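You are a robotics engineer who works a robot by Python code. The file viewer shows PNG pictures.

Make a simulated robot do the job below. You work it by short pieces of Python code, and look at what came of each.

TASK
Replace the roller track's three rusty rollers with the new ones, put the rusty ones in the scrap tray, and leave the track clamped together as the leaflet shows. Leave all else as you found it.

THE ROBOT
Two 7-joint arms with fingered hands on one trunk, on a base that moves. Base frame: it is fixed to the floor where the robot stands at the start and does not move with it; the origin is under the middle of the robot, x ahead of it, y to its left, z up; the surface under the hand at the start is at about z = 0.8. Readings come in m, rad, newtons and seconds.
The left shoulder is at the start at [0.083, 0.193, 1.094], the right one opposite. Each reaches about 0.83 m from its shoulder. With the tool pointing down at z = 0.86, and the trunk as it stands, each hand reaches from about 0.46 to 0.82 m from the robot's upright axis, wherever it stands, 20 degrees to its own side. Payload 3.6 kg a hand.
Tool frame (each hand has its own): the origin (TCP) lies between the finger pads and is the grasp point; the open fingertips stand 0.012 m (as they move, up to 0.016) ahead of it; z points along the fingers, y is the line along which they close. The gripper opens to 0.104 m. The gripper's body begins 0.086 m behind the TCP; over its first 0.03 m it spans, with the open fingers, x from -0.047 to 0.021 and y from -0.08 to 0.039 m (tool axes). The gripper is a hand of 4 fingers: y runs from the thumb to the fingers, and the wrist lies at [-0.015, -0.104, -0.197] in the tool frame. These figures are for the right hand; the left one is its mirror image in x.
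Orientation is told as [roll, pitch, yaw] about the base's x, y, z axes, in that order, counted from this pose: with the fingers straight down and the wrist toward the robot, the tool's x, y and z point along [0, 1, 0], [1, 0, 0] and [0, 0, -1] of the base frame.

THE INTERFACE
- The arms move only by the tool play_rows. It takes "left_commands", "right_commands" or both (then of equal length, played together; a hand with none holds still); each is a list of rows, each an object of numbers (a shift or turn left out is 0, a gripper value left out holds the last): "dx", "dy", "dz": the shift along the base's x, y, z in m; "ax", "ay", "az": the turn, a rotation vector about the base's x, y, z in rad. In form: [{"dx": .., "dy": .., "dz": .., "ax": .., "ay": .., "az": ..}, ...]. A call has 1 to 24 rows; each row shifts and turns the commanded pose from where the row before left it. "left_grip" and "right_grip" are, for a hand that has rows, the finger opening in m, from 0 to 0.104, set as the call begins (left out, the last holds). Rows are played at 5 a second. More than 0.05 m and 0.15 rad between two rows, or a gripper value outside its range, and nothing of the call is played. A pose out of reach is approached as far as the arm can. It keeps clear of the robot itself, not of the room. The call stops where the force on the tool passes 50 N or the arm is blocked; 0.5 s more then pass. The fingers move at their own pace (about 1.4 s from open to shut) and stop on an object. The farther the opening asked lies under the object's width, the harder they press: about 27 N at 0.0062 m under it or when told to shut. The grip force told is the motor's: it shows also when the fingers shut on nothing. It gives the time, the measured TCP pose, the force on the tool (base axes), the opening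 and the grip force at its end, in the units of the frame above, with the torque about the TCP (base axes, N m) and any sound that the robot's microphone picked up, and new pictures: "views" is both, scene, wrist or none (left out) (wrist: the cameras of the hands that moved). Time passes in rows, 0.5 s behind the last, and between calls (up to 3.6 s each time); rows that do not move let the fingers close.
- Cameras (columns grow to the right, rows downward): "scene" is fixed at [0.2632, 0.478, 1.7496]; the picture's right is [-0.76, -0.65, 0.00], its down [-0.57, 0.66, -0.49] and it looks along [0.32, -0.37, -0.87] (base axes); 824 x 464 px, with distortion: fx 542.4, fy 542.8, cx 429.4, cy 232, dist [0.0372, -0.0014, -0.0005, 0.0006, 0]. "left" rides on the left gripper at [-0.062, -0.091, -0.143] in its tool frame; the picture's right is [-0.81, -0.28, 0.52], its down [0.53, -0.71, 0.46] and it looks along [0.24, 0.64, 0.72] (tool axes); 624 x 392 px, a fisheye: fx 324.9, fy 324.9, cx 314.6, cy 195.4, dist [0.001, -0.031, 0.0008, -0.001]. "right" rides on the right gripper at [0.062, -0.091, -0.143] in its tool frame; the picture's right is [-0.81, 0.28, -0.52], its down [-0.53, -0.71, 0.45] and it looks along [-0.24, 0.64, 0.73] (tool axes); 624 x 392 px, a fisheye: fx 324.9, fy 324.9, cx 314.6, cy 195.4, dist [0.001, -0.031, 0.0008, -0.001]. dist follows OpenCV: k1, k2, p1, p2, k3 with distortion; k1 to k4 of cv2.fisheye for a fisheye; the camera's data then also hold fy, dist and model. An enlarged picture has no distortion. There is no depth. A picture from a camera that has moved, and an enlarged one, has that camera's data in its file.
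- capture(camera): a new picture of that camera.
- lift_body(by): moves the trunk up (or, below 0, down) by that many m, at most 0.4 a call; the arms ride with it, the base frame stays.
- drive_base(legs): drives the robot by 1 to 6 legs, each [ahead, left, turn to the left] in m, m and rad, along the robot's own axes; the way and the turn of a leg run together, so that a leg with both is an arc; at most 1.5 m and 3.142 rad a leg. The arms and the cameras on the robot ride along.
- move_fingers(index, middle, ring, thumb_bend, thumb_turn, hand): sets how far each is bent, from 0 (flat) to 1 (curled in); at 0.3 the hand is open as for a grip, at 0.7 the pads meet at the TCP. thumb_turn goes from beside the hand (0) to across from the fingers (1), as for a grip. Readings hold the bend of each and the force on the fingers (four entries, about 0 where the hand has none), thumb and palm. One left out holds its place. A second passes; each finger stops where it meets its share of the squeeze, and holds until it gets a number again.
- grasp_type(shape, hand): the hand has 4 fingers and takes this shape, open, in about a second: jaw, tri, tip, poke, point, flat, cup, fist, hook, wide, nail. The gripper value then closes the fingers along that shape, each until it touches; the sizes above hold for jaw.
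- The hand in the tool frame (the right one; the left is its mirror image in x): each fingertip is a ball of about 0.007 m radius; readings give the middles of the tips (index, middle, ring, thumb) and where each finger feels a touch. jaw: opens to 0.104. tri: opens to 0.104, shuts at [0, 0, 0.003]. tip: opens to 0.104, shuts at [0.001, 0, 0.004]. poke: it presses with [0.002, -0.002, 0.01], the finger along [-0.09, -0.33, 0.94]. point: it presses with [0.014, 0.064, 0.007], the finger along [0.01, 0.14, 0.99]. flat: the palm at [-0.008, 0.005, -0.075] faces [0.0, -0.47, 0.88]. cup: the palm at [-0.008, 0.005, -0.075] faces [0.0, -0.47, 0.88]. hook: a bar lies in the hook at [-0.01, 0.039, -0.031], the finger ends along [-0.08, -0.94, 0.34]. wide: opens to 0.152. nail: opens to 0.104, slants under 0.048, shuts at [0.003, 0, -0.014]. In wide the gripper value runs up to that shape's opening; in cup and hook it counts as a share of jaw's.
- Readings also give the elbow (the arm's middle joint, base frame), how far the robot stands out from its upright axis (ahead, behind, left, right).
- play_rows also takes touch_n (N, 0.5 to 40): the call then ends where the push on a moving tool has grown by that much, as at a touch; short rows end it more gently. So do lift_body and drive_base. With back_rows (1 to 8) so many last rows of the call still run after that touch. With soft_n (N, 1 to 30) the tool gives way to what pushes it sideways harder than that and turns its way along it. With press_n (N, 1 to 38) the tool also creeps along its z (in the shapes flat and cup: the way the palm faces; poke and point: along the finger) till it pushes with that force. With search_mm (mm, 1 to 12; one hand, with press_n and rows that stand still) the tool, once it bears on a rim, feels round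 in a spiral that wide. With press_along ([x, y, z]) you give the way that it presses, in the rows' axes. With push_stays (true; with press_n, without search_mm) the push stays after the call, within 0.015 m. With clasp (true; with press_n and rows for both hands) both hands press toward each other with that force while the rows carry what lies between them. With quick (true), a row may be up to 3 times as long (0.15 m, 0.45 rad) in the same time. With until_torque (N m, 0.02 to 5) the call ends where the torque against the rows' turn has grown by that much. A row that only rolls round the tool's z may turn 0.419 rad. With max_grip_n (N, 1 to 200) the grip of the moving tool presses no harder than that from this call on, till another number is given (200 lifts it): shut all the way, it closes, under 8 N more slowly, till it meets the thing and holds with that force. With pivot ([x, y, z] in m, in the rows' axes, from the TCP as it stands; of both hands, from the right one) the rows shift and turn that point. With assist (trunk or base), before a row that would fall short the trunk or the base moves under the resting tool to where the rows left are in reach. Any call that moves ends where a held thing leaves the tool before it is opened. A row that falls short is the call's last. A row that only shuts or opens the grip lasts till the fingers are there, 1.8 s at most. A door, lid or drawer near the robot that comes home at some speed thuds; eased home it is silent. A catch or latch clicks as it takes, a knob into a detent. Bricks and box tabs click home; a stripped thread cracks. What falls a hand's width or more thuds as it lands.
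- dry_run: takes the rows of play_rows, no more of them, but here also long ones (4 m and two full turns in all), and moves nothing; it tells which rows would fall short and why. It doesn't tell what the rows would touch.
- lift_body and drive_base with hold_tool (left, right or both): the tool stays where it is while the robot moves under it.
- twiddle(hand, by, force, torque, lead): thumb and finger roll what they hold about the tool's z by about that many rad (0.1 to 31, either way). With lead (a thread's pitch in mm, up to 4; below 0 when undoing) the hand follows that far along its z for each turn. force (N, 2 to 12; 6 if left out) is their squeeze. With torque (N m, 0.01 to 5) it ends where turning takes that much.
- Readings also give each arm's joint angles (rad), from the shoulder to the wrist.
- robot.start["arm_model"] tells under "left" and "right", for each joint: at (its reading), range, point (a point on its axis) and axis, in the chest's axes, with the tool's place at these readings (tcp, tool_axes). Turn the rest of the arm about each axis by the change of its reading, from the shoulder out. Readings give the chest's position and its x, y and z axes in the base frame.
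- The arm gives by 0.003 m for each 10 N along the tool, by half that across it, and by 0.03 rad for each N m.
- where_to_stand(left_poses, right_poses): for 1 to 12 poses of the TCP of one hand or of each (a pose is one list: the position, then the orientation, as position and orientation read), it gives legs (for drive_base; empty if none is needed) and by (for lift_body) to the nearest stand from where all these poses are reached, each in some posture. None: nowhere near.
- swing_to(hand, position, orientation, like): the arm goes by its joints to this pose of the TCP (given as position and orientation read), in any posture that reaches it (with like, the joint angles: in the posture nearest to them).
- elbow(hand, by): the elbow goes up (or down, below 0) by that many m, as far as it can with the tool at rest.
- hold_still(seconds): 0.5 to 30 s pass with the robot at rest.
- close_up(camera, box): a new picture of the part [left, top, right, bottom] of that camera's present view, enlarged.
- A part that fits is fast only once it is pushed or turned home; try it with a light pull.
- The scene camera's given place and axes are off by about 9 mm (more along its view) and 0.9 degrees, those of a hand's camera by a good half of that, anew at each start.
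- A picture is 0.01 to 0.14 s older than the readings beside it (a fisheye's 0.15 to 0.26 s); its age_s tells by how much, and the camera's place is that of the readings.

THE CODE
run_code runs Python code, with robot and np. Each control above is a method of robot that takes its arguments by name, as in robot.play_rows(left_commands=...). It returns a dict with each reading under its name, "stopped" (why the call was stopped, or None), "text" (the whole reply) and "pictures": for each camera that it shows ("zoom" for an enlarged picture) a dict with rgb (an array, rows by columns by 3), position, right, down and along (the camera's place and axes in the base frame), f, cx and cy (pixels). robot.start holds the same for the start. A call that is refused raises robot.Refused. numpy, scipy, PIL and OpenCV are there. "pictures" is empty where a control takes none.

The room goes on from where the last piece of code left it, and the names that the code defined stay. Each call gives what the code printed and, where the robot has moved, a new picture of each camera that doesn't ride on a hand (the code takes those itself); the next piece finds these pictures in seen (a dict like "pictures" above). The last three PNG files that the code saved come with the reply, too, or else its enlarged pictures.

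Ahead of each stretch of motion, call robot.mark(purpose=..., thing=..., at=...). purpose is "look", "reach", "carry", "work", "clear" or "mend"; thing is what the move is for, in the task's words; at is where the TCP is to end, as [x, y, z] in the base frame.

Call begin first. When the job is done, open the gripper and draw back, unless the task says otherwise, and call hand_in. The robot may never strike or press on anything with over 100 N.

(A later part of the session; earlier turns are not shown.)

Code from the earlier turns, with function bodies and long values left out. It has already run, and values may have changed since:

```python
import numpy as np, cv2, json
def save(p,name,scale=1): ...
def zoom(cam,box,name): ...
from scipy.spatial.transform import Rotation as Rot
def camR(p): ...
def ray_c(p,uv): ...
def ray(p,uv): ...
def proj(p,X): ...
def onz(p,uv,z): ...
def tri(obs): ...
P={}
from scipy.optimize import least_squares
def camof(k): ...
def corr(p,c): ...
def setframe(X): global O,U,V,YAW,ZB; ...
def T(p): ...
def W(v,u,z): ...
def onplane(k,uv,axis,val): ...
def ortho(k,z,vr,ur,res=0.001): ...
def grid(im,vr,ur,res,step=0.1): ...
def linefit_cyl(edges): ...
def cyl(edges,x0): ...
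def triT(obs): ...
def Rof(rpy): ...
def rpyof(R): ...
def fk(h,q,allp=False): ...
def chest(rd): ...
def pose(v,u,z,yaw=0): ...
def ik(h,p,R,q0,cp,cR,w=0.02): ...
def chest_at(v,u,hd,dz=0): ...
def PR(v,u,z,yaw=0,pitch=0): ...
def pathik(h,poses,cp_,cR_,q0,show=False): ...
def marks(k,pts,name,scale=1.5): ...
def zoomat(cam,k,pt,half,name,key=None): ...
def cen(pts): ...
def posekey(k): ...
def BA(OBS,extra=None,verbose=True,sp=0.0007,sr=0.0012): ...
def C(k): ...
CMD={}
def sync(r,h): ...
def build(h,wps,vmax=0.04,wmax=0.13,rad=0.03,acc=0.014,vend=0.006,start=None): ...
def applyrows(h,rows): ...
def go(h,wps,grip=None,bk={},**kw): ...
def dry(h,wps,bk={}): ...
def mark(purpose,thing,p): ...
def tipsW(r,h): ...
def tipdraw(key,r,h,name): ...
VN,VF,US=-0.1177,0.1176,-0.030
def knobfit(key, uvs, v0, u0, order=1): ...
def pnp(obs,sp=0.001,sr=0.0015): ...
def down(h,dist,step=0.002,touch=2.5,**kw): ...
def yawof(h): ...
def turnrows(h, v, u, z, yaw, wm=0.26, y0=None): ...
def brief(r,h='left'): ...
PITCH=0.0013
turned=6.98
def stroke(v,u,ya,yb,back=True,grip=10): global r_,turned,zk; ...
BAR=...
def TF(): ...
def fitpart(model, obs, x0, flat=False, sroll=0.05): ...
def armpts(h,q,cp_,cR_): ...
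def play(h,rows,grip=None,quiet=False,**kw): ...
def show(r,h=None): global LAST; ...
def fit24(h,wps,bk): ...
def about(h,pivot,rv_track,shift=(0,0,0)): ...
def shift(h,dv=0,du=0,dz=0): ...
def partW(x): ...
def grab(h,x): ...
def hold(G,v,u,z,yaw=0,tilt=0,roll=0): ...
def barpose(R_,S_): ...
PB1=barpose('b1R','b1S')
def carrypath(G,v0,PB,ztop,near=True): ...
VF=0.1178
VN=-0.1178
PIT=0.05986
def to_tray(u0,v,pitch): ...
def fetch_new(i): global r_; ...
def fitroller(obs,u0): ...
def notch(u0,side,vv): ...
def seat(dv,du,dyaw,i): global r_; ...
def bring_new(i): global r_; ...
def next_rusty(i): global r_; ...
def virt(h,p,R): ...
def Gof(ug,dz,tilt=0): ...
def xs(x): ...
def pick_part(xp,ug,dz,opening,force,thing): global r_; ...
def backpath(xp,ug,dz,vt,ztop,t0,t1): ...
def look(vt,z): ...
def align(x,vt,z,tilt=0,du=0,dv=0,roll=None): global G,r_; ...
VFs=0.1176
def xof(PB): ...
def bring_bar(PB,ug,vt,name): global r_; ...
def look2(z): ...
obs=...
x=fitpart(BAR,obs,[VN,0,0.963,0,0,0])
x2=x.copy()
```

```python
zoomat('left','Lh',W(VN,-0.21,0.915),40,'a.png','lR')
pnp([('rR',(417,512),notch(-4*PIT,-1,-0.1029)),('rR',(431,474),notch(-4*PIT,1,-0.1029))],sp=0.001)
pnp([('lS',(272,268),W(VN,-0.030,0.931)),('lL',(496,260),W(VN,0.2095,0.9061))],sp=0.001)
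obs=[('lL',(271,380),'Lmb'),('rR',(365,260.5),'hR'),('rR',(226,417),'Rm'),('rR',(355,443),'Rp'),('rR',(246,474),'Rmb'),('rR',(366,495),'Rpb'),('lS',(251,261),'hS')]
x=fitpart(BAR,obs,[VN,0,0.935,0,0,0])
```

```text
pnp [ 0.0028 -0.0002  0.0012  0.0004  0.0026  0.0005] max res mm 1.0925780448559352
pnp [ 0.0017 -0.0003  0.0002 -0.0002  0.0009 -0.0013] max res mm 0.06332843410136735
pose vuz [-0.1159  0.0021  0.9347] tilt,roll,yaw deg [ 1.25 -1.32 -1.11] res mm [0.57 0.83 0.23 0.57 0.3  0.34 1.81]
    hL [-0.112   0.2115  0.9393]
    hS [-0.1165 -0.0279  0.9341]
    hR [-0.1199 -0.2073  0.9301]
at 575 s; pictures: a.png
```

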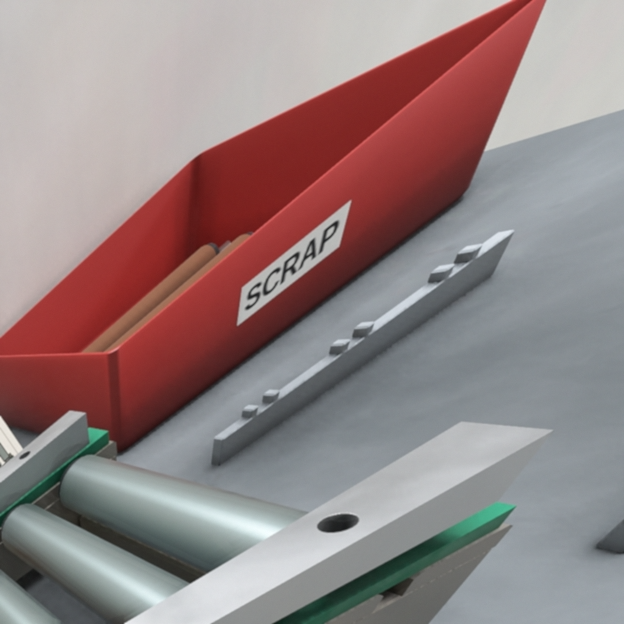

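```python
pnp([('rR',(242,570),W(-0.1318,-0.275,0.8926)),('rR',(381,590),W(-0.1058,-0.275,0.8926))],sp=0.001)
pnp([('lS',(272,268),W(VN,-0.030,0.931)),('lL',(496,260),W(VN,0.2095,0.9061)),('lR',(516,505),W(-0.1318,-0.275,0.8926))],sp=0.001)
x=fitpart(BAR,obs+[('lR',(338,522),'hR'),('lR',(463,422),'Rp'),('lR',(552,430),'Rm')],[VN,0,0.935,0,0,0])
```

```text
pnp [ 0.0006 -0.0003  0.0002  0.0002  0.0004  0.0002] max res mm 0.13625167145955158
pnp [ 0.0008 -0.0008 -0.0016  0.0017  0.0038 -0.006 ] max res mm 0.6173957978322792
pose vuz [-0.1174  0.0004  0.9361] tilt,roll,yaw deg [ 1.15 -1.   -1.33] res mm [0.09 0.53 0.41 0.57 0.11 0.41 0.31 0.34 0.76 0.14]
    hL [-0.1126  0.2098  0.9404]
    hS [-0.1181 -0.0296  0.9355]
    hR [-0.1222 -0.209   0.9319]
at 575 s; pictures: none, as the robot has not moved
```

```python
r_=go('left',[about('left',(VN,-0.03,0.92),(-1.0,0.5,1.0),(0,-0.0005,0))],bk=dict(vmax=0.004,wmax=0.012,acc=0.002,vend=0.002))
r_=down('left',0.010,0.002,5)
P['Lh']=robot.capture(camera='left')['pictures']['left']; P['Rh']=robot.capture(camera='right')['pictures']['right']
zoomat('left','Lh',W(VN,0.222,0.915),36,'a.png','lL'); zoomat('right','Rh',W(VN,-0.225,0.915),44,'b.png','rR');
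```

```text
t 575.6 left [-0.117  -0.0005  0.9284] rpy [ 0.11 -1.09  0.29] F [-0.  -0.4 -5. ] Tq [-0.    0.02  0.02] w 0.0134 ff [12.0, 10.0, 0.0, 0.0, 22.2] touch [[-0.0077, 0.0101, 0.0047], [0.0092, 0.011, 0.0029], None, [0.0005, -0.0104, 0.0033]]
   cmd [-0.1177 -0.0002  0.9302] rows 4
t 576.9 left [-0.1179 -0.0025  0.9177] rpy [ 0.11 -1.09  0.29] F [ 0.4  0.2 -4.1] Tq [-0.03  0.04  0.04] w 0.0134 ff [12.3, 9.9, 0.1, 0.0, 22.4] touch [[-0.0085, 0.0103, 0.0054], [0.0091, 0.0114, 0.003], None, [0.0001, -0.0117, 0.0033]]
   cmd [-0.1177 -0.0002  0.9202] rows 5
at 577 s; pictures: scene, a.png, b.png
```

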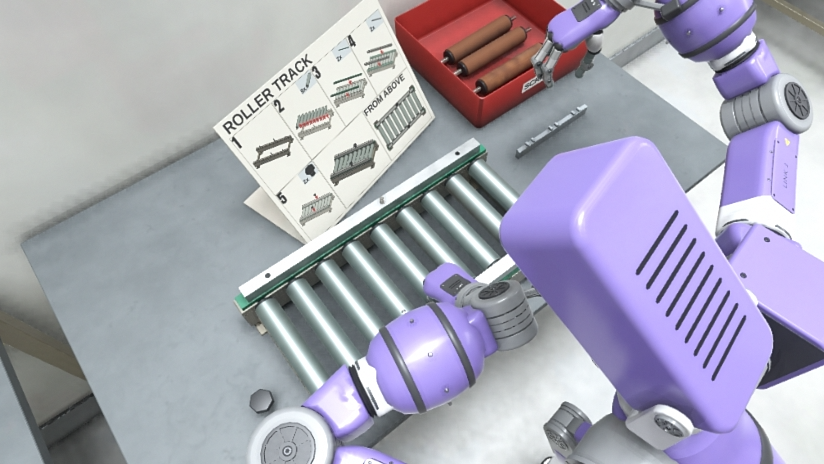

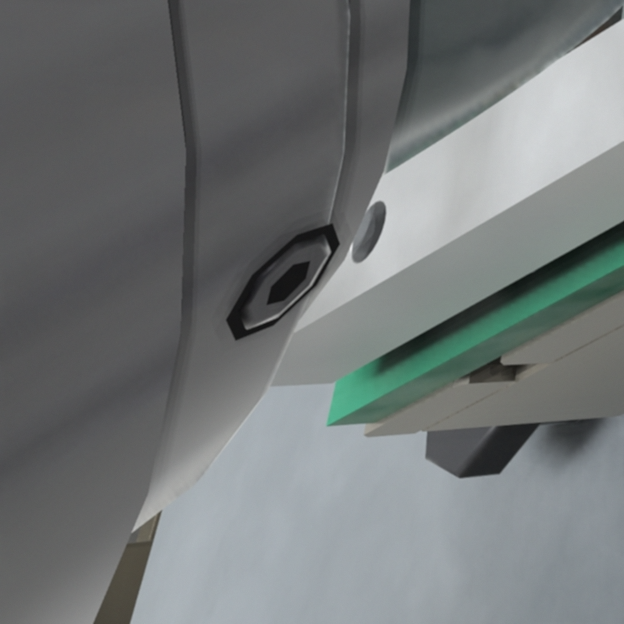

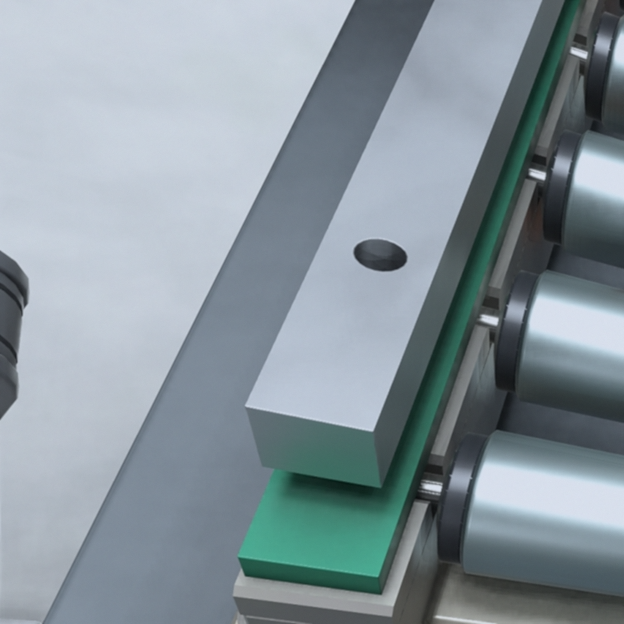

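```python
x=fitpart(BAR,[('lL',(369,232),'hL'),('rR',(380.5,255),'hR'),('rR',(246,407),'Rm'),('rR',(374,432),'Rp'),('rR',(263,466),'Rmb'),('rR',(382,487),'Rpb')],[VN,0,0.925,0,0,0])
r_=down('left',0.016,0.002,6)
if r_['stopped'] and T(r_['left_position'])[2]<0.9115:
    mark('clear','near clamp bar',CMD['left'][0]+[0,0,0.06])
    r_=play('left',[{}],grip=0.036)
P['Lh']=robot.capture(camera='left')['pictures']['left']; P['Rh']=robot.capture(camera='right')['pictures']['right']
zoomat('left','Lh',W(VN,0.222,0.91),36,'a.png','lL'); zoomat('right','Rh',W(VN,-0.225,0.905),44,'b.png','rR')
zoomat('scene','S6',W(-0.068,0.33,0.833),40,'c.png','sK');
```

```text
pose vuz [-0.1179  0.001   0.9264] tilt,roll,yaw deg [-0.79 -0.23 -0.51] res mm [0.06 0.38 0.29 0.27 0.1  0.22]
    hL [-0.116   0.2105  0.9235]
    hS [-0.1182 -0.029   0.9268]
    hR [-0.1198 -0.2085  0.9293]
t 579.0 left [-0.1178 -0.0013  0.9086] rpy [-0.29 -0.8   0.29] F [-0.3  0.4 -2.6] Tq [-0.01 -0.03  0.07] w 0.0134 ff [12.2, 10.3, 0.1, 0.1, 22.6] touch [[-0.0079, 0.0101, 0.0046], [0.0093, 0.0099, 0.003], None, [0.0001, -0.0122, 0.0034]]
   STOP: stopped in row 8 (left hand): the force on the tool changed by as much as was asked; the commanded pose now li
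   cmd [-0.1177 -0.0002  0.9086] rows 8
t 580.5 left [-0.1178 -0.0013  0.9086] rpy [-0.29 -0.8   0.29] F [ 0.4  0.1 -0.2] Tq [-0.05  0.02 -0.02] w 0.0357 ff [0.1, 0.0, 0.1, 0.0, 0.1] touch None
   cmd [-0.1177 -0.0002  0.9086] rows 1
at 581 s; pictures: scene, a.png, b.png, c.png
```

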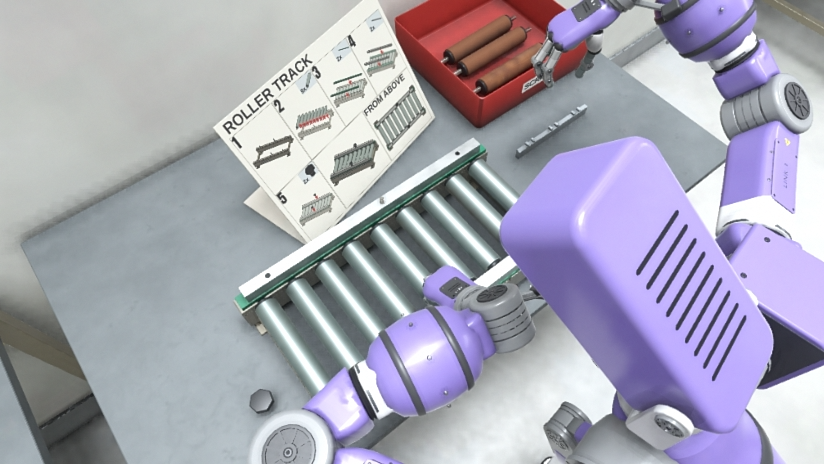

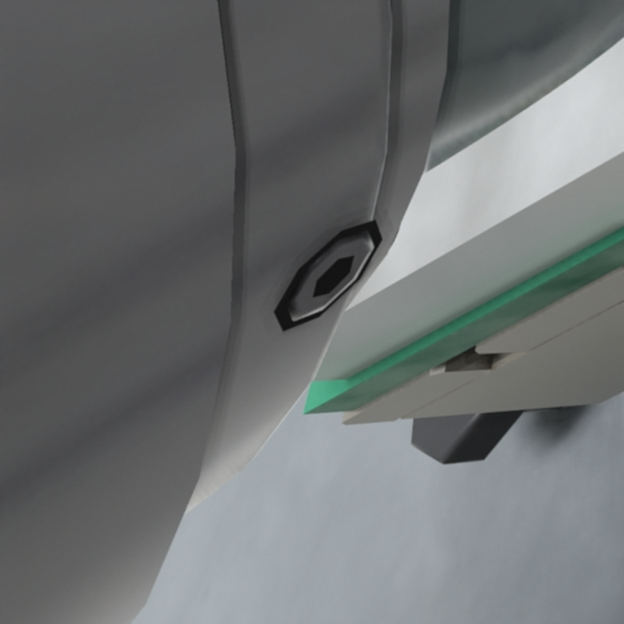

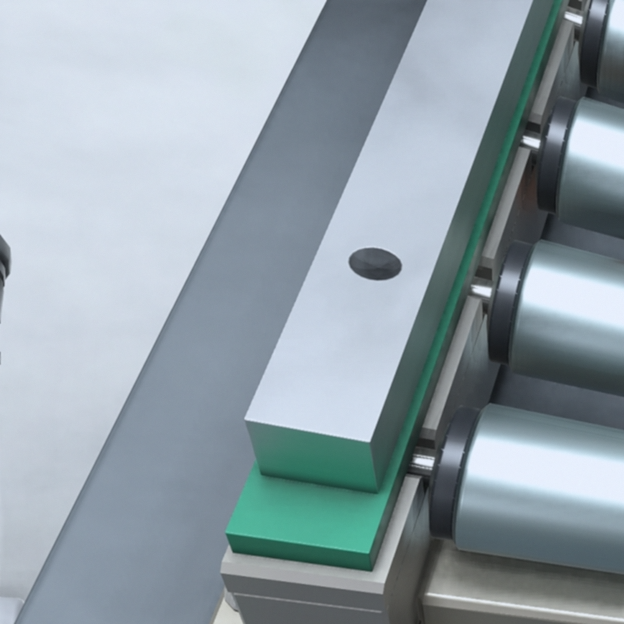

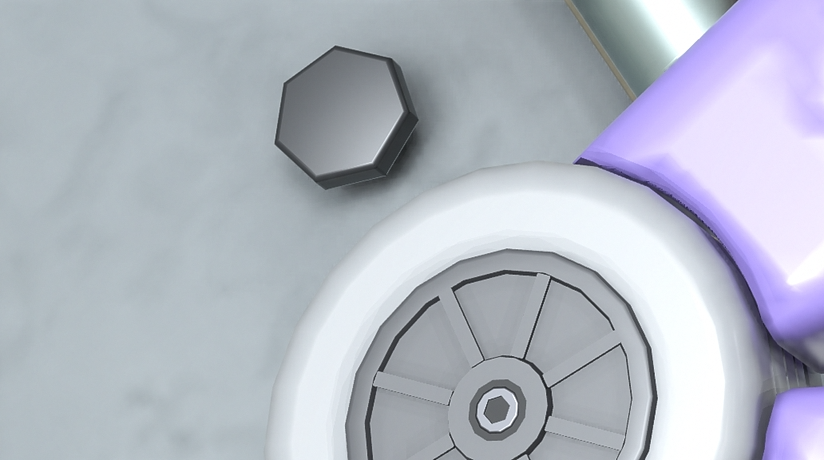

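```python
ZK=0.832
k2=onplane('sK',cen([(335,46),(390,58),(409,111),(372,166),(316,178),(275,144),(283,83)]),'z',ZK)
k1=onplane('s12',cen([(419,165),(496,185),(520,263),(475,342),(393,360),(335,303),(348,217)]),'z',ZK); print(k1,k2)
p,R=CMD['left']
r_=go('left',[(p+[0,0,0.06],R),PR(-0.08,0.14,0.985,0)],bk=dict(acc=0.012,rad=0.04,vend=0.02),quiet=True)
mark('reach','far clamp knob',W(k2[0],k2[1],0.83))
g=robot.grasp_type(shape='tip',hand='left')
r_=go('left',[PR(k2[0],k2[1]+0.001,0.97,0),PR(k2[0],k2[1]+0.001,0.8305,0)],grip=0.054,bk=dict(acc=0.01,rad=0.04,vend=0.003))
zoomat('left',None,np.array(r_['left_position'])-[0,0,0.005],70,'a.png','lK')
print([onplane('lK',uv,'z',ZK) for uv in [(312,312)]])
```

```text
[-0.1126  0.3258  0.832 ] [-0.0253  0.3294  0.832 ]
t 586.6 left [-0.0228  0.3287  0.8428] rpy [-0.17 -1.78 -0.11] F [-2.1 -1.4 17.6] Tq [-0.11 -0.64 -0.05] w 0.0516 ff [18.1, 0.0, 0.1, 0.1, 0.1] touch [[-0.003, 0.0342, 0.0111], None, None, None]
   cmd [-0.0253  0.3304  0.8305] rows 12
[array([-0.0212,  0.332 ,  0.832 ])]
at 587 s; pictures: scene, a.png
```

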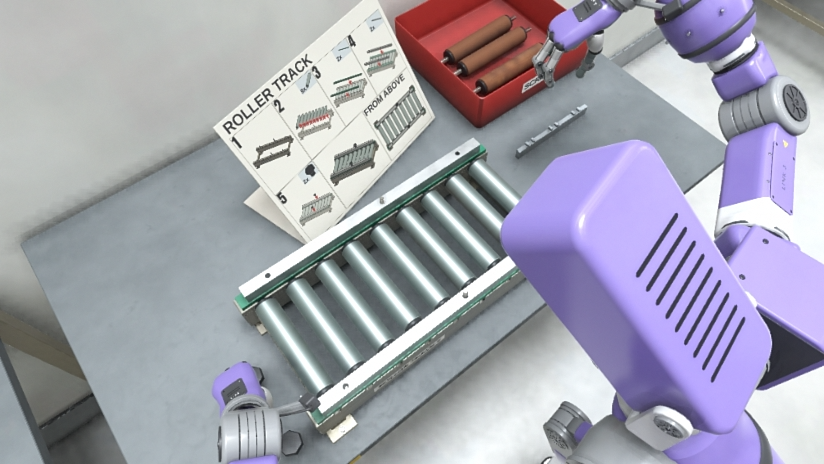

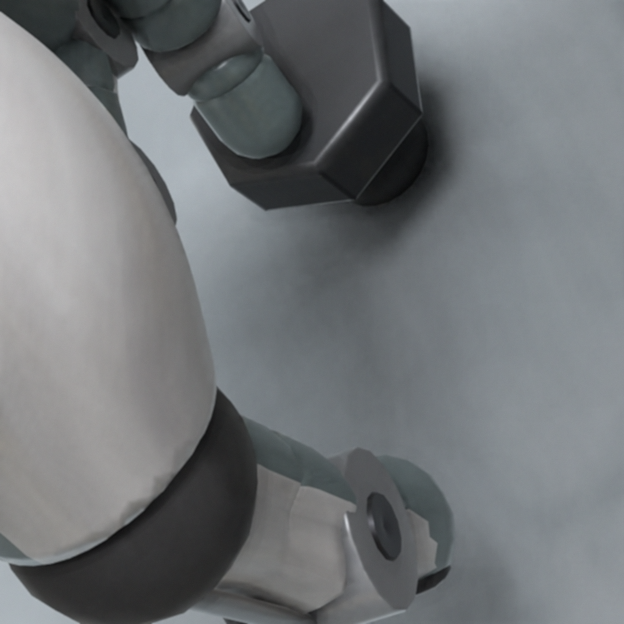

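```python
print([l for l in r_['text'].split('\n') if not l.startswith(('right_',))][-14:])
P['Lh']=robot.capture(camera='left')['pictures']['left']; marks('Lh',[W(k2[0],k2[1],ZK),W(k1[0],k1[1],ZK)],'a.png')
zoomat('scene','S6',W(-0.03,0.33,0.833),55,'b.png','sK2')
print([onplane('lK',uv,'z',ZK) for uv in [(386,80),(317,166),(232,185),(191,112),(378,0)]], onplane('S6',(261,402),'z',ZK), onplane('S6',(257,375),'z',ZK))
```

```text
['left_grip_force: 0.1', 'left_shape: tip', 'left_bend: [0.51, 0.93, 0.95, 0.5, 1.0]', 'left_finger forces: [18.1, 0.0, 0.1, 0.1, 0.1, 0.1]', 'left_fingertips: [[-0.0001, 0.0321, 0.0028], [0.0093, -0.0046, -0.0471], [0.0248, -0.0067, -0.0559], [-0.0004, -0.035, 0.0033]]', 'left_touch: [[-0.003, 0.0342, 0.0111], -, -, -]', 'left_joint angles: [1.84, 1.265, -1.405, 1.888, 1.103, -0.878, 0.567]', 'left_elbow: [0.2573, 0.6952, 1.0644]', "left joints allow a turn about the tool's z of: [2.967, -2.793]", 'trunk travel left (down, up): [-0.331, 0.205]', 'robot x, y, heading: [0.0534, 0.2117, -0.004]', 'stands out: [0.606, 0.28, 0.548, 0.589]', 'chest position: [0.1197, 0.2119, 1.1079]', 'chest axes: [[0.8409, 0.0007, -0.5412], [-0.0005, 1.0, 0.0006], [0.5412, -0.0002, 0.8409]]']
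[array([0.0079, 0.3088, 0.832 ]), array([0.0008, 0.3241, 0.832 ]), array([0.0065, 0.3388, 0.832 ]), array([0.0247, 0.3425, 0.832 ]), array([0.0229, 0.3051, 0.832 ])] [-0.028   0.3304  0.832 ] [0.0155 0.3136 0.832 ]
at 587 s; pictures: a.png, b.png
```

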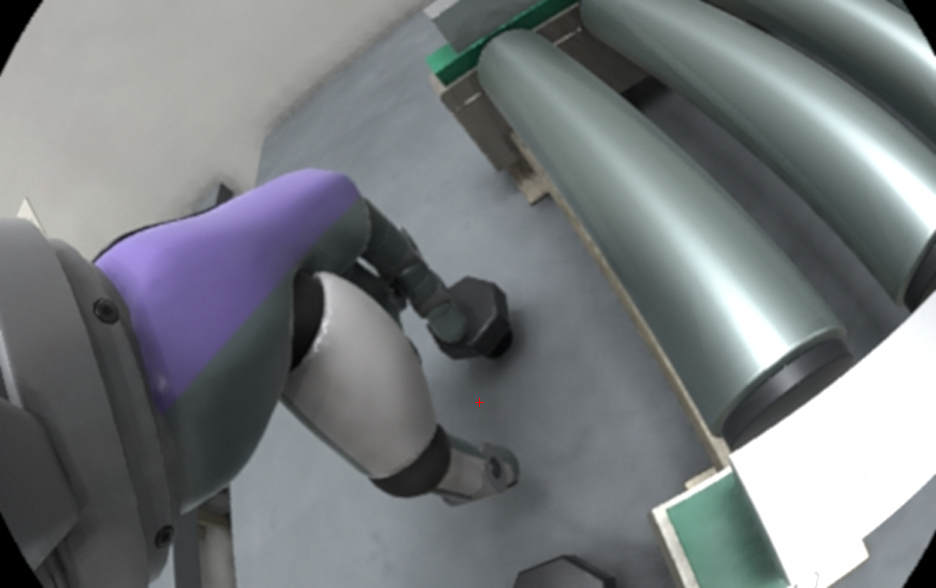

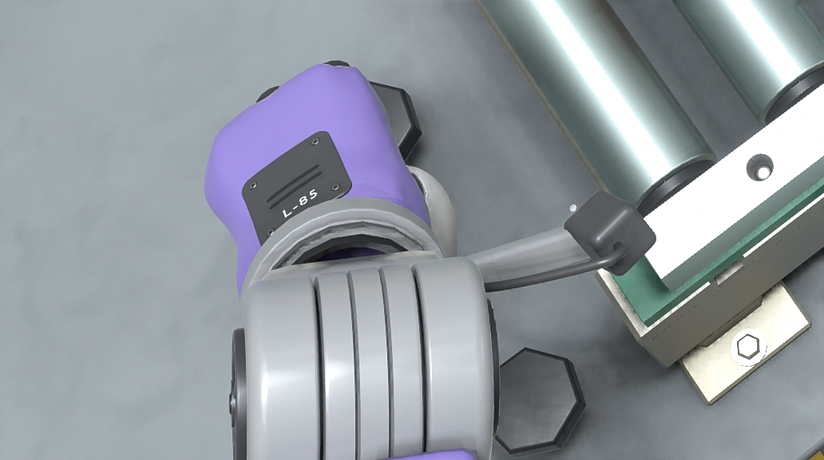

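```python
mark('mend','far clamp knob',W(0.0195,0.3245,0.8305))
r_=go('left',[PR(k2[0],k2[1]+0.001,0.862,0),PR(0.0195,0.3245,0.862,0)],bk=dict(vmax=0.012,acc=0.004,rad=0.008,vend=0.003),views='wrist')
P['Lh']=r_['pictures']['left']
zoomat('left','Lh',W(0.0195,0.3245,0.835),60,'a.png','lK');
```

```text
t 588.9 left [0.0189 0.3259 0.8638] rpy [0.   0.11 0.06] F [-0.6 -0.5 -0.1] Tq [ 0.03 -0.03 -0.01] w 0.0544 ff [0.0, 0.0, 0.0, 0.0, 0.1] touch None
   cmd [0.0195 0.3245 0.862 ] rows 9
at 589 s; pictures: scene, a.png
```

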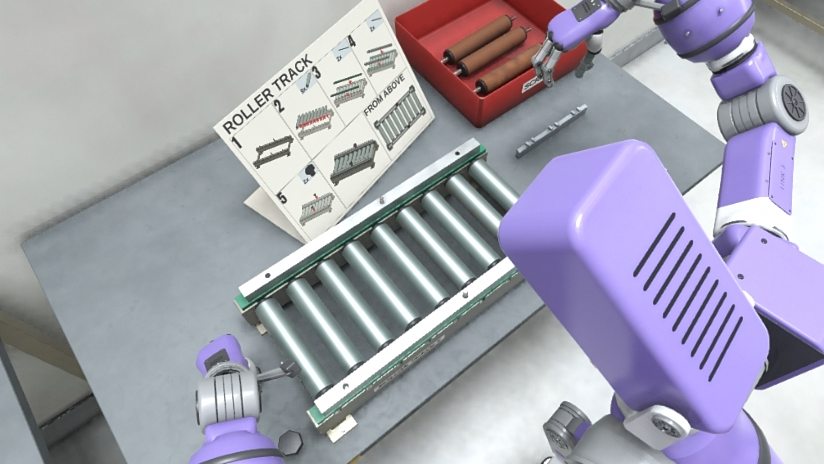

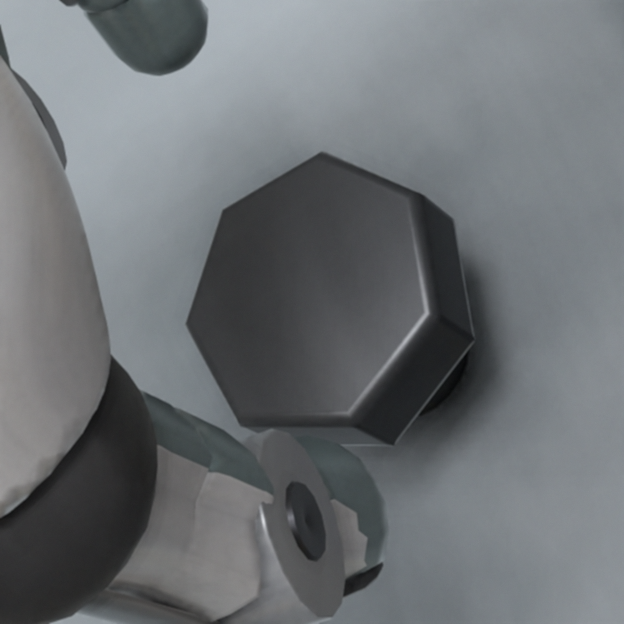

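```python
vs_=np.array([onplane('lK',uv,'z',ZK-0.0004) for uv in [(322,152),(419,195),(433,315),(353,420),(240,424),(187,324),(222,211)]]); kc=vs_.mean(0); print(kc,np.degrees(np.arctan2(*(vs_-kc)[:,1::-1].T)).round())
def take_knob(kc,vt,yaw,name):
    global r_
    r_=go('left',[PR(kc[0]+0.0005,kc[1],0.846,0)],bk=dict(vmax=0.008,acc=0.004,vend=0.005),quiet=True)
    r_=down('left',0.0155,0.004,2.5); assert not r_['stopped']
    r_=play('left',[{},{}],grip=0.0,max_grip_n=15); assert r_['left_gripper_width']>0.025
    mark('carry',name,W(vt,US,0.951))
    p=T(CMD['left'][0])
    wps=[PR(p[0],p[1],0.995,0),PR(vt,US,1.0,yaw),PR(vt,US,0.978,yaw)]
    r_=go('left',wps,bk=fit24('left',wps,dict(vmax=0.034,acc=0.006,rad=0.03,vend=0.003)),quiet=True)
    r_=go('left',[PR(vt,US,0.965,yaw)],bk=dict(vmax=0.005,acc=0.004,vend=0.003))
    P['Lh']=robot.capture(camera='left')['pictures']['left']; P['Rh']=robot.capture(camera='right')['pictures']['right']
    zoomat('left','Lh',W(vt,US,0.945),62,'a.png','lK'); zoomat('right','Rh',W(vt,US,0.94),24,'b.png','rK')
take_knob(kc,VFs,30,'far clamp knob')
```

```text
[0.0222 0.3257 0.8316] [ -27.  -79. -129.  179.  128.   76.   26.]
t 591.2 left [0.0225 0.3248 0.8305] rpy [0.   0.11 0.06] F [0.  0.3 0.5] Tq [-0.    0.02  0.02] w 0.0544 ff [0.0, 0.1, 0.0, 0.1, 0.0] touch None
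   cmd [0.0227 0.3257 0.8305] rows 4
t 593.1 left [0.0224 0.325  0.8305] rpy [0.   0.11 0.06] F [-0.1  0.1  0. ] Tq [0.01 0.   0.02] w 0.0333 ff [14.1, 0.1, 0.0, 0.0, 14.4] touch [[0.001, 0.0182, 0.0047], None, None, [0.0003, -0.0205, 0.0032]]
   cmd [0.0227 0.3257 0.8305] rows 2
t 598.9 left [ 0.1181 -0.0303  0.9652] rpy [-0.11  0.   29.74] F [ 0.3 -0.3 -0.3] Tq [ 0.06  0.03 -0.01] w 0.0329 ff [13.8, 0.0, 0.0, 0.1, 13.9] touch [[0.0002, 0.019, 0.0039], None, None, [0.0009, -0.0194, 0.0028]]
   cmd [ 0.1176 -0.03    0.965 ] rows 4
at 599 s; pictures: scene, a.png, b.png
```

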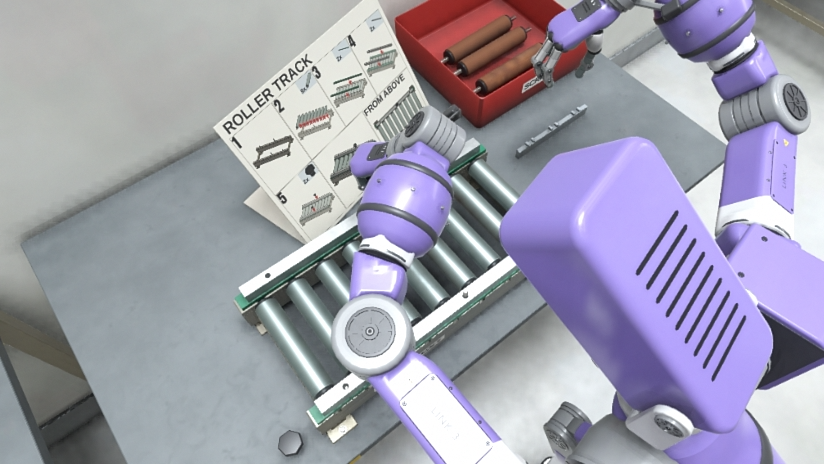

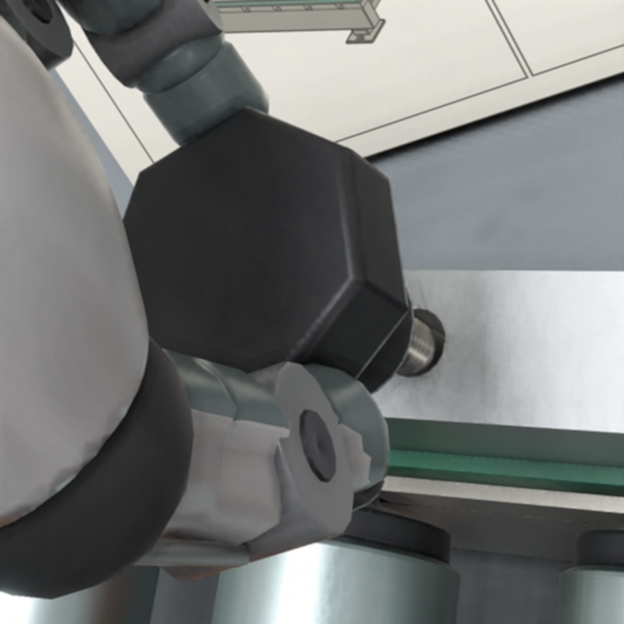

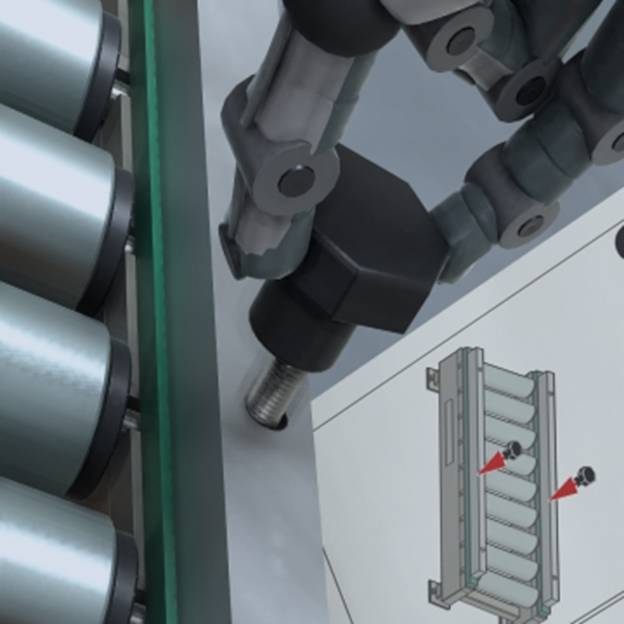

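```python
def fitknob(obs,vt,z0):
    rs=[(ray(C(k),uv),kind) for k,uv,kind in obs]
    def res(x):
        Rk=Rot.from_euler('xy',x[3:5]).as_matrix(); out=[]
        for (o,d),kind in rs:
            if kind=='n': a=np.linspace(0,2*np.pi,360); m=np.c_[0.0092*np.cos(a),0.0092*np.sin(a),-0.0311+0*a]
            else:
                a=x[5]+np.arange(7)*2*np.pi/7; m=np.c_[0.0197*np.cos(a),0.0197*np.sin(a),(-0.0006 if kind=='t' else -0.0108)+0*a]
            pw=O+(x[:3]+m@Rk.T)@TF().T; e=np.cross(pw-o,d); j=np.argmin(np.linalg.norm(e,axis=1)); out+=list(e[j]/0.0003)
        return np.r_[out,x[3:5]/0.1]
    s=min((least_squares(res,[vt,US,z0,0,0,a],x_scale=[.001]*3+[.03]*3,loss='soft_l1') for a in np.arange(0,0.9,0.15)),key=lambda s:s.cost); x=s.x
    nb=x[:3]+Rot.from_euler('xy',x[3:5]).apply([0,0,-0.0311])
    print('top',x[:3],'tilt',np.degrees(x[3:5]).round(1),'neck bottom',nb,'res',(np.linalg.norm(s.fun[:-2].reshape(-1,3),axis=1)*0.3).round(1)); return x,nb
pnp([('rK',(266,412),W(VFs,US,ZB))],sp=0.001); pnp([('lK',(411,345),W(VFs,US,ZB))],sp=0.001)
x,nb=fitknob([('lK',(246,108),'t'),('lK',(346,148),'t'),('lK',(358,280),'t'),('lK',(139,175),'t'),('lK',(388,180),'b'),('lK',(409,310),'b'),('lK',(372,394),'b'),
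 ('rK',(404,184),'t'),('rK',(450,252),'t'),('rK',(359,271),'t'),('rK',(404,333),'b'),('rK',(332,320),'b'),('rK',(250,318),'n'),('rK',(265,348),'n'),('rK',(310,372),'n'),('rK',(331,367),'n')],VFs,0.9665)
```

```text
pnp [ 0.0004  0.0003  0.0001 -0.0004  0.0005  0.0002] max res mm 0.017507108196340715
pnp [-0.0004  0.0012 -0.0003 -0.0006 -0.0002  0.0001] max res mm 0.04266141926544814
top [ 0.1141 -0.0305  0.967 ] tilt [-1.4  0.4] neck bottom [ 0.1139 -0.0312  0.9359] res [0.3 0.2 0.8 0.5 0.2 0.3 7.3 0.8 0.1 0.8 0.4 0.6 0.3 0.2 0.1 0.1]
at 599 s; pictures: none, as the robot has not moved
```

```python
KV,KU=VFs+0.0034,US+0.0011
r_=go('left',[PR(KV,KU,0.9635,30)],bk=dict(vmax=0.003,acc=0.002,vend=0.002),quiet=True)
r_=down('left',0.018,0.0015,2.5)
P['Lh']=robot.capture(camera='left')['pictures']['left']; P['Rh']=robot.capture(camera='right')['pictures']['right']
zoomat('right','Rh',W(VFs,US,0.94),24,'b.png','rK');
```

```text
t 602.3 left [ 0.1204 -0.0298  0.9505] rpy [-0.11  0.   29.74] F [ 0.4 -0.1  0.2] Tq [0.01 0.01 0.02] w 0.0326 ff [13.3, 0.0, 0.0, 0.0, 13.7] touch [[0.0003, 0.0192, 0.004], None, None, [0.0001, -0.0195, 0.0035]]
   STOP: stopped in row 11 (left hand): the force on the tool changed by as much as was asked; the commanded pose now l
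   cmd [ 0.121  -0.0289  0.9505] rows 12
at 602 s; pictures: scene, b.png
```

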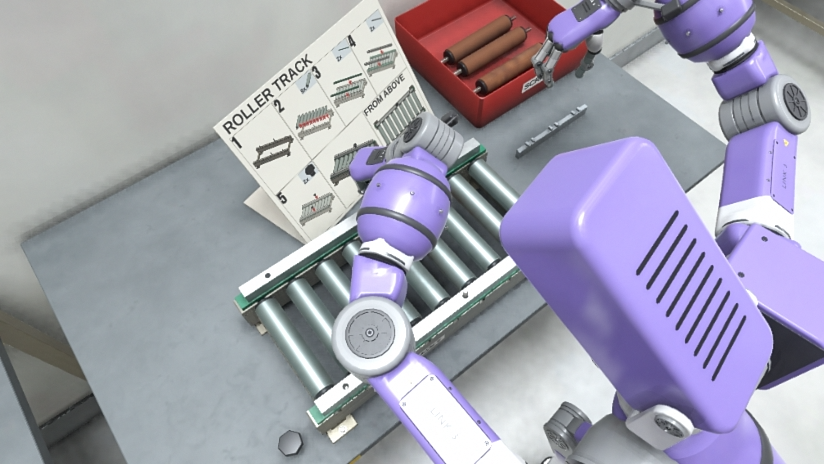

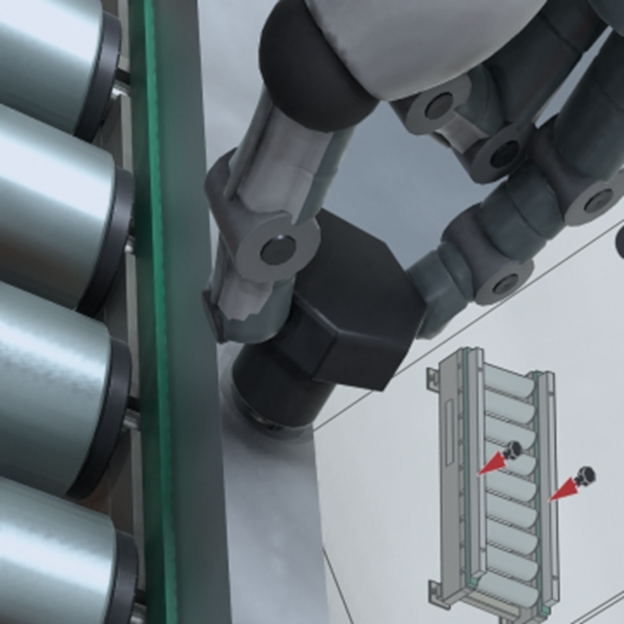

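```python
def screw(vc,uc,z0,ya,yb,first_from=None,maxn=20,lim=0.2):
    global r_,turned
    for k in range(maxn):
        a=ya
        if k==0 and first_from is not None: a=first_from
        A=np.radians(a-yb); z=z0-PITCH*(turned+A)/6.283-(0.0008 if turned<7 else 0.0002)
        pre=[] if (k==0 and first_from is not None) else [{}]
        r_=play('left',pre+turnrows('left',vc,uc,z,yb,y0=a),grip=0.0,max_grip_n=12,until_torque=lim,quiet=True); brief(r_)
        if r_['stopped']:
            turned+=np.radians((a-yawof('left'))%360); return True
        turned+=A
        if k==maxn-1: return False
        r_=play('left',[{}]+turnrows('left',vc,uc,z0-PITCH*turned/6.283,ya,wm=0.33,y0=yb),grip=0.052,quiet=True)
        if r_['stopped']: brief(r_); return None
mark('work','far clamp knob',W(0.120,US,0.9455))
turned=0; PITCH=0.00125
s=screw(0.120,-0.0295,0.9505,50,-70,first_from=30,maxn=4); print(s,turned)
P['Rh']=robot.capture(camera='right')['pictures']['right']; zoomat('right','Rh',W(VFs,US,0.94),24,'b.png','rK');
```

```text
t 604.4 [ 0.1172 -0.0309  0.9504] [  0.1   0.  -69.8] F [-5.2  1.6  2.5] Tz 0.05 w 0.0328 gf 11.6  
t 612.9 [ 0.1201 -0.031   0.9498] [ -0.3  -0.1 -70.2] F [-3.9  1.3  0.2] Tz 0.04 w 0.0312 gf 11.7  
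t 620.2 [ 0.1191 -0.032   0.9493] [ -0.2  -0.2 -70. ] F [-3.7  0.8 -0.2] Tz 0.05 w 0.0327 gf 11.9  
t 627.0 [ 0.1187 -0.031   0.9502] [ -0.1  -0.1 -70.1] F [-5.7  0.9  0.4] Tz 0.04 w 0.0319 gf 12.0  
False 8.028514559173916
at 627 s; pictures: scene, b.png
```

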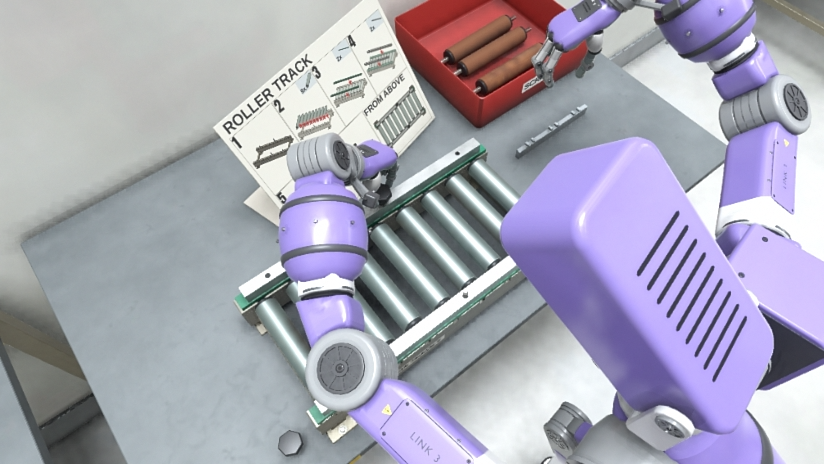

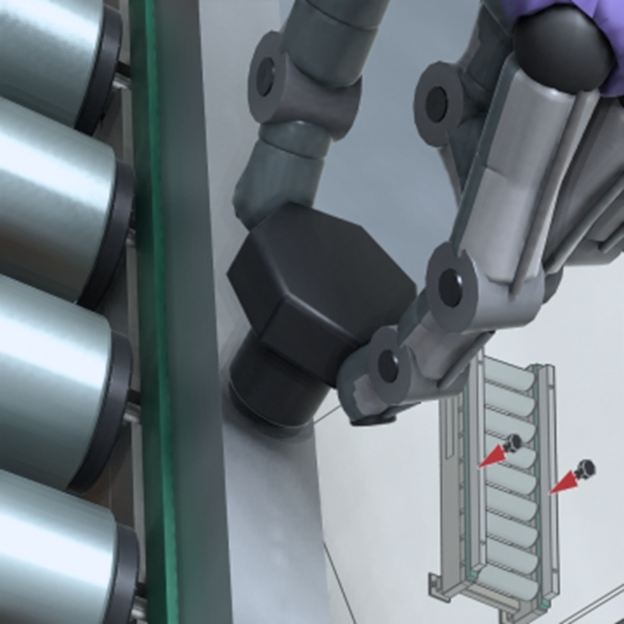

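```python
vc,uc=0.1187,-0.0287
r_=play('left',[{}]+turnrows('left',vc,uc,0.9505-PITCH*turned/6.283,50,wm=0.33,y0=-70),grip=0.052,quiet=True)
s=screw(vc,uc,0.9505,50,-70,maxn=11); print(s,turned)
P['Rh']=robot.capture(camera='right')['pictures']['right']; zoomat('right','Rh',W(VFs,US,0.94),24,'b.png','rK');
```

```text
t 635.3 [ 0.1185 -0.0304  0.9488] [ -0.1  -0.2 -70. ] F [-0.6  0.9  0.2] Tz 0.04 w 0.0302 gf 12.3  
t 642.8 [ 0.119  -0.0285  0.9492] [  0.2  -0.2 -69.9] F [0.2 3.9 0.3] Tz 0.02 w 0.0337 gf 12.6  
t 650.2 [ 0.119  -0.0285  0.949 ] [ -0.3  -0.3 -69.8] F [1.3 3.3 1.6] Tz 0.03 w 0.0318 gf 11.7  
t 658.0 [ 0.1181 -0.0294  0.9471] [ -0.2  -0.1 -70. ] F [0.1 1.1 1.9] Tz 0.02 w 0.0322 gf 6.8  
t 665.1 [ 0.1172 -0.0298  0.9465] [  0.   -0.2 -69.7] F [ 0.9  3.  -0.1] Tz 0.05 w 0.0331 gf 12.6  
t 672.3 [ 0.1189 -0.0305  0.9452] [  0.   -0.2 -70.2] F [1.2 1.3 2.6] Tz 0.04 w 0.033 gf 5.4  
t 679.6 [ 0.119  -0.0293  0.9453] [ -0.2  -0.2 -69.7] F [1.5 2.7 0. ] Tz 0.07 w 0.0306 gf 11.7  
t 687.0 [ 0.1187 -0.0306  0.9437] [  0.   -0.1 -69.7] F [0.7 3.7 1.1] Tz 0.02 w 0.0334 gf 12.4  
t 694.5 [ 0.1177 -0.0281  0.9452] [ -0.3  -0.5 -69.4] F [0.2 3.3 0.2] Tz 0.2 w 0.0346 gf 11.8  
t 700.9 [ 0.1181 -0.031   0.9451] [ 0.1  0.  18.7] F [ 0.4 -2.5  0.8] Tz 0.15 w 0.0345 gf 12.1 stopped in row 5 (left hand): the torque grew by the amount asked; the commanded pose is now the measured one 
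True 27.42369757948698
at 701 s; pictures: scene, b.png
```

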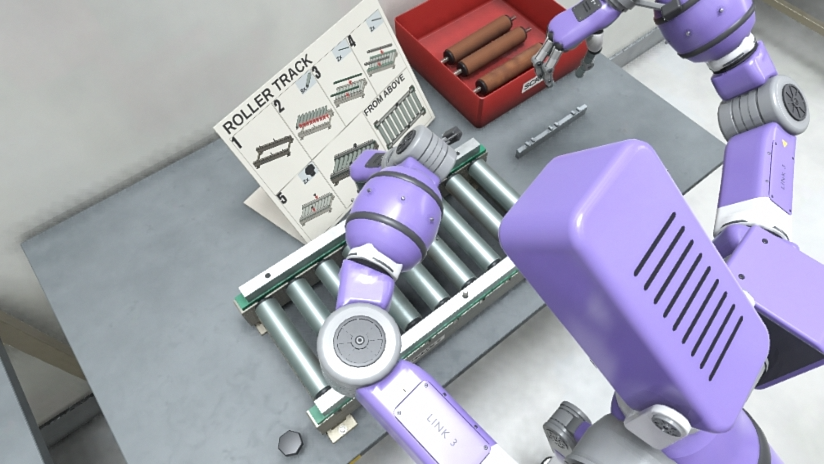

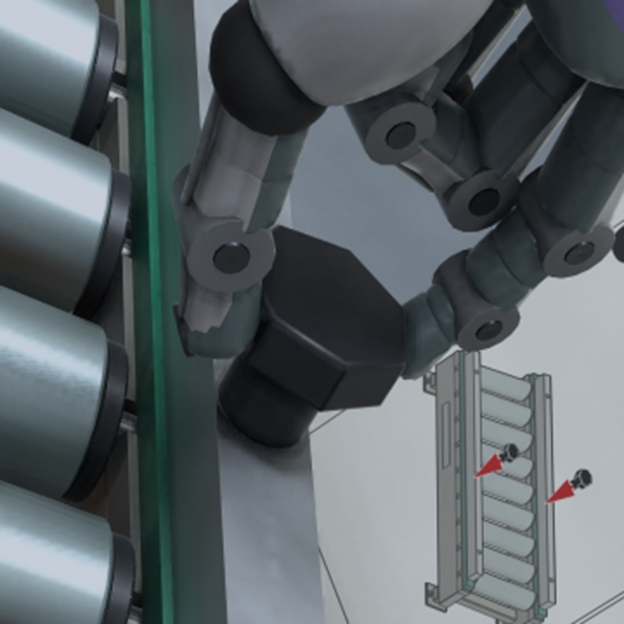

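```python
import inspect
print(CMD, yawof('left'))
print(r_['text'])
```

```text
{'left': (array([0.6805, 0.1351, 0.9451]), array([[-0.1376,  0.9905, -0.0001],
       [ 0.9905,  0.1376,  0.001 ],
       [ 0.001 ,  0.    , -1.    ]])), 'right': (array([ 0.5438, -0.1938,  1.0693]), array([[-0.8123,  0.5833, -0.001 ],
       [ 0.5833,  0.8123,  0.002 ],
       [ 0.002 ,  0.001 , -1.    ]]))} 18.73787005226494
clock: 700.9
left_position: [0.6805, 0.1351, 0.9451]
left_orientation: [0.001, 0.0, 0.138]
left_force: [-0.1, -2.5, 0.8]
left_wrist_torque: [0.0, 0.0, 0.15]
left_gripper_width: 0.0345
left_grip_force: 12.1
left_shape: tip
left_bend: [0.56, 1.0, 1.0, 0.59, 1.0]
left_finger forces: [10.9, 0.0, 0.1, 0.0, 11.9, 0.1]
left_fingertips: [[-0.0001, 0.0256, 0.0039], [0.0092, -0.0026, -0.0577], [0.0246, -0.0044, -0.0665], [-0.003, -0.0234, 0.0029]]
left_touch: [[0.0001, 0.0212, 0.0035], -, -, [-0.0013, -0.0166, 0.0034]]
left_joint angles: [2.276, 0.07, -1.613, 1.293, 1.073, -1.447, 1.396]
left_elbow: [0.4502, 0.3982, 1.1362]
right_position: [0.5455, -0.1942, 1.0695]
right_orientation: [0.002, -0.001, 0.948]
right_force: [0.3, 0.0, -0.6]
right_wrist_torque: [0.02, 0.0, 0.01]
right_gripper_width: 0.0423
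right_grip_force: 0.0
right_shape: tri
right_bend: [0.54, 0.54, 0.95, 0.53, 1.0]
right_finger forces: [0.0, 0.0, 0.0, 0.0, 0.0, 0.1]
right_fingertips: [[0.0092, 0.0275, 0.0038], [-0.0094, 0.028, 0.0038], [-0.0255, -0.0069, -0.0553], [0.0, -0.0288, 0.0025]]
right_joint angles: [2.169, 1.283, -1.012, 1.37, 1.941, -1.686, -0.721]
right_elbow: [0.2508, -0.2733, 1.1119]
left joints allow a turn about the tool's z of: [1.745, -0.873]
trunk travel left (down, up): [-0.331, 0.205]
robot x, y, heading: [0.0535, 0.2116, -0.004]
stands out: [0.675, 0.279, 0.26, 0.589]
chest position: [0.1208, 0.2116, 1.1067]
chest axes: [[0.84, 0.0005, -0.5425], [-0.0003, 1.0, 0.0004], [0.5425, -0.0002, 0.84]]
stopped in row 5 (left hand): the torque grew by the amount asked; the commanded pose is now the measured one
at 701 s; pictures: none, as the robot has not moved
```

```python
mark('work','far clamp knob',W(0.118,-0.031,0.945))
rows=[{}]+[{'az':-0.05}]*20
r_=play('left',rows,grip=0.0,max_grip_n=25,until_torque=0.32,quiet=True); brief(r_); print(r_['text'][-700:]); print(yawof('left'))
```

```text
t 707.7 [ 0.1163 -0.0311  0.9446] [ -0.1   0.1 -34.9] F [-5.7 -0.1  2.1] Tz 0.47 w 0.0308 gf 25.1 stopped in row 21 (left hand): the torque grew by the amount asked; the commanded pose is now the measured one 
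0.1, 0.1, 0.0, 0.0, 0.0]
right_fingertips: [[0.0092, 0.0275, 0.0038], [-0.0094, 0.028, 0.0038], [-0.0255, -0.0069, -0.0553], [0.0, -0.0288, 0.0025]]
right_joint angles: [2.171, 1.286, -1.028, 1.372, 1.946, -1.677, -0.724]
right_elbow: [0.2479, -0.2736, 1.1173]
left joints allow a turn about the tool's z of: [0.873, -1.745]
trunk travel left (down, up): [-0.329, 0.207]
robot x, y, heading: [0.0534, 0.2117, -0.004]
stands out: [0.679, 0.279, 0.308, 0.589]
chest position: [0.1205, 0.2129, 1.1094]
chest axes: [[0.8414, 0.0004, -0.5404], [-0.0005, 1.0, -0.0001], [0.5404, 0.0003, 0.8414]]
stopped in row 21 (left hand): the torque grew by the amount asked; the commanded pose is now the measured one
-34.89097957198011
at 708 s; pictures: scene
```

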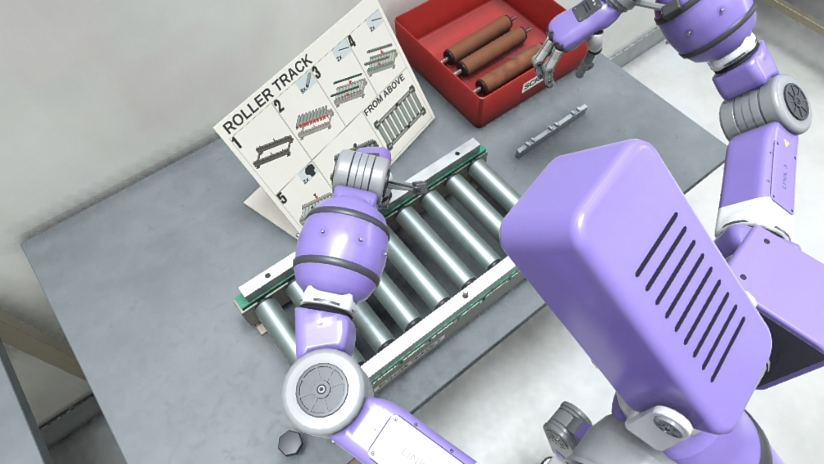

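```python
P['Rh']=robot.capture(camera='right')['pictures']['right']; P['Lh']=robot.capture(camera='left')['pictures']['left']
zoomat('right','Rh',W(VF,US,0.93),30,'a.png','rK'); zoomat('left','Lh',W(VF,US,0.935),70,'b.png','lK')
zoomat('scene','S6',W(-0.1126,0.3258,0.82),20,'c.png','sK')
print(turned)
```

```text
27.42369757948698
at 708 s; pictures: a.png, b.png, c.png
```

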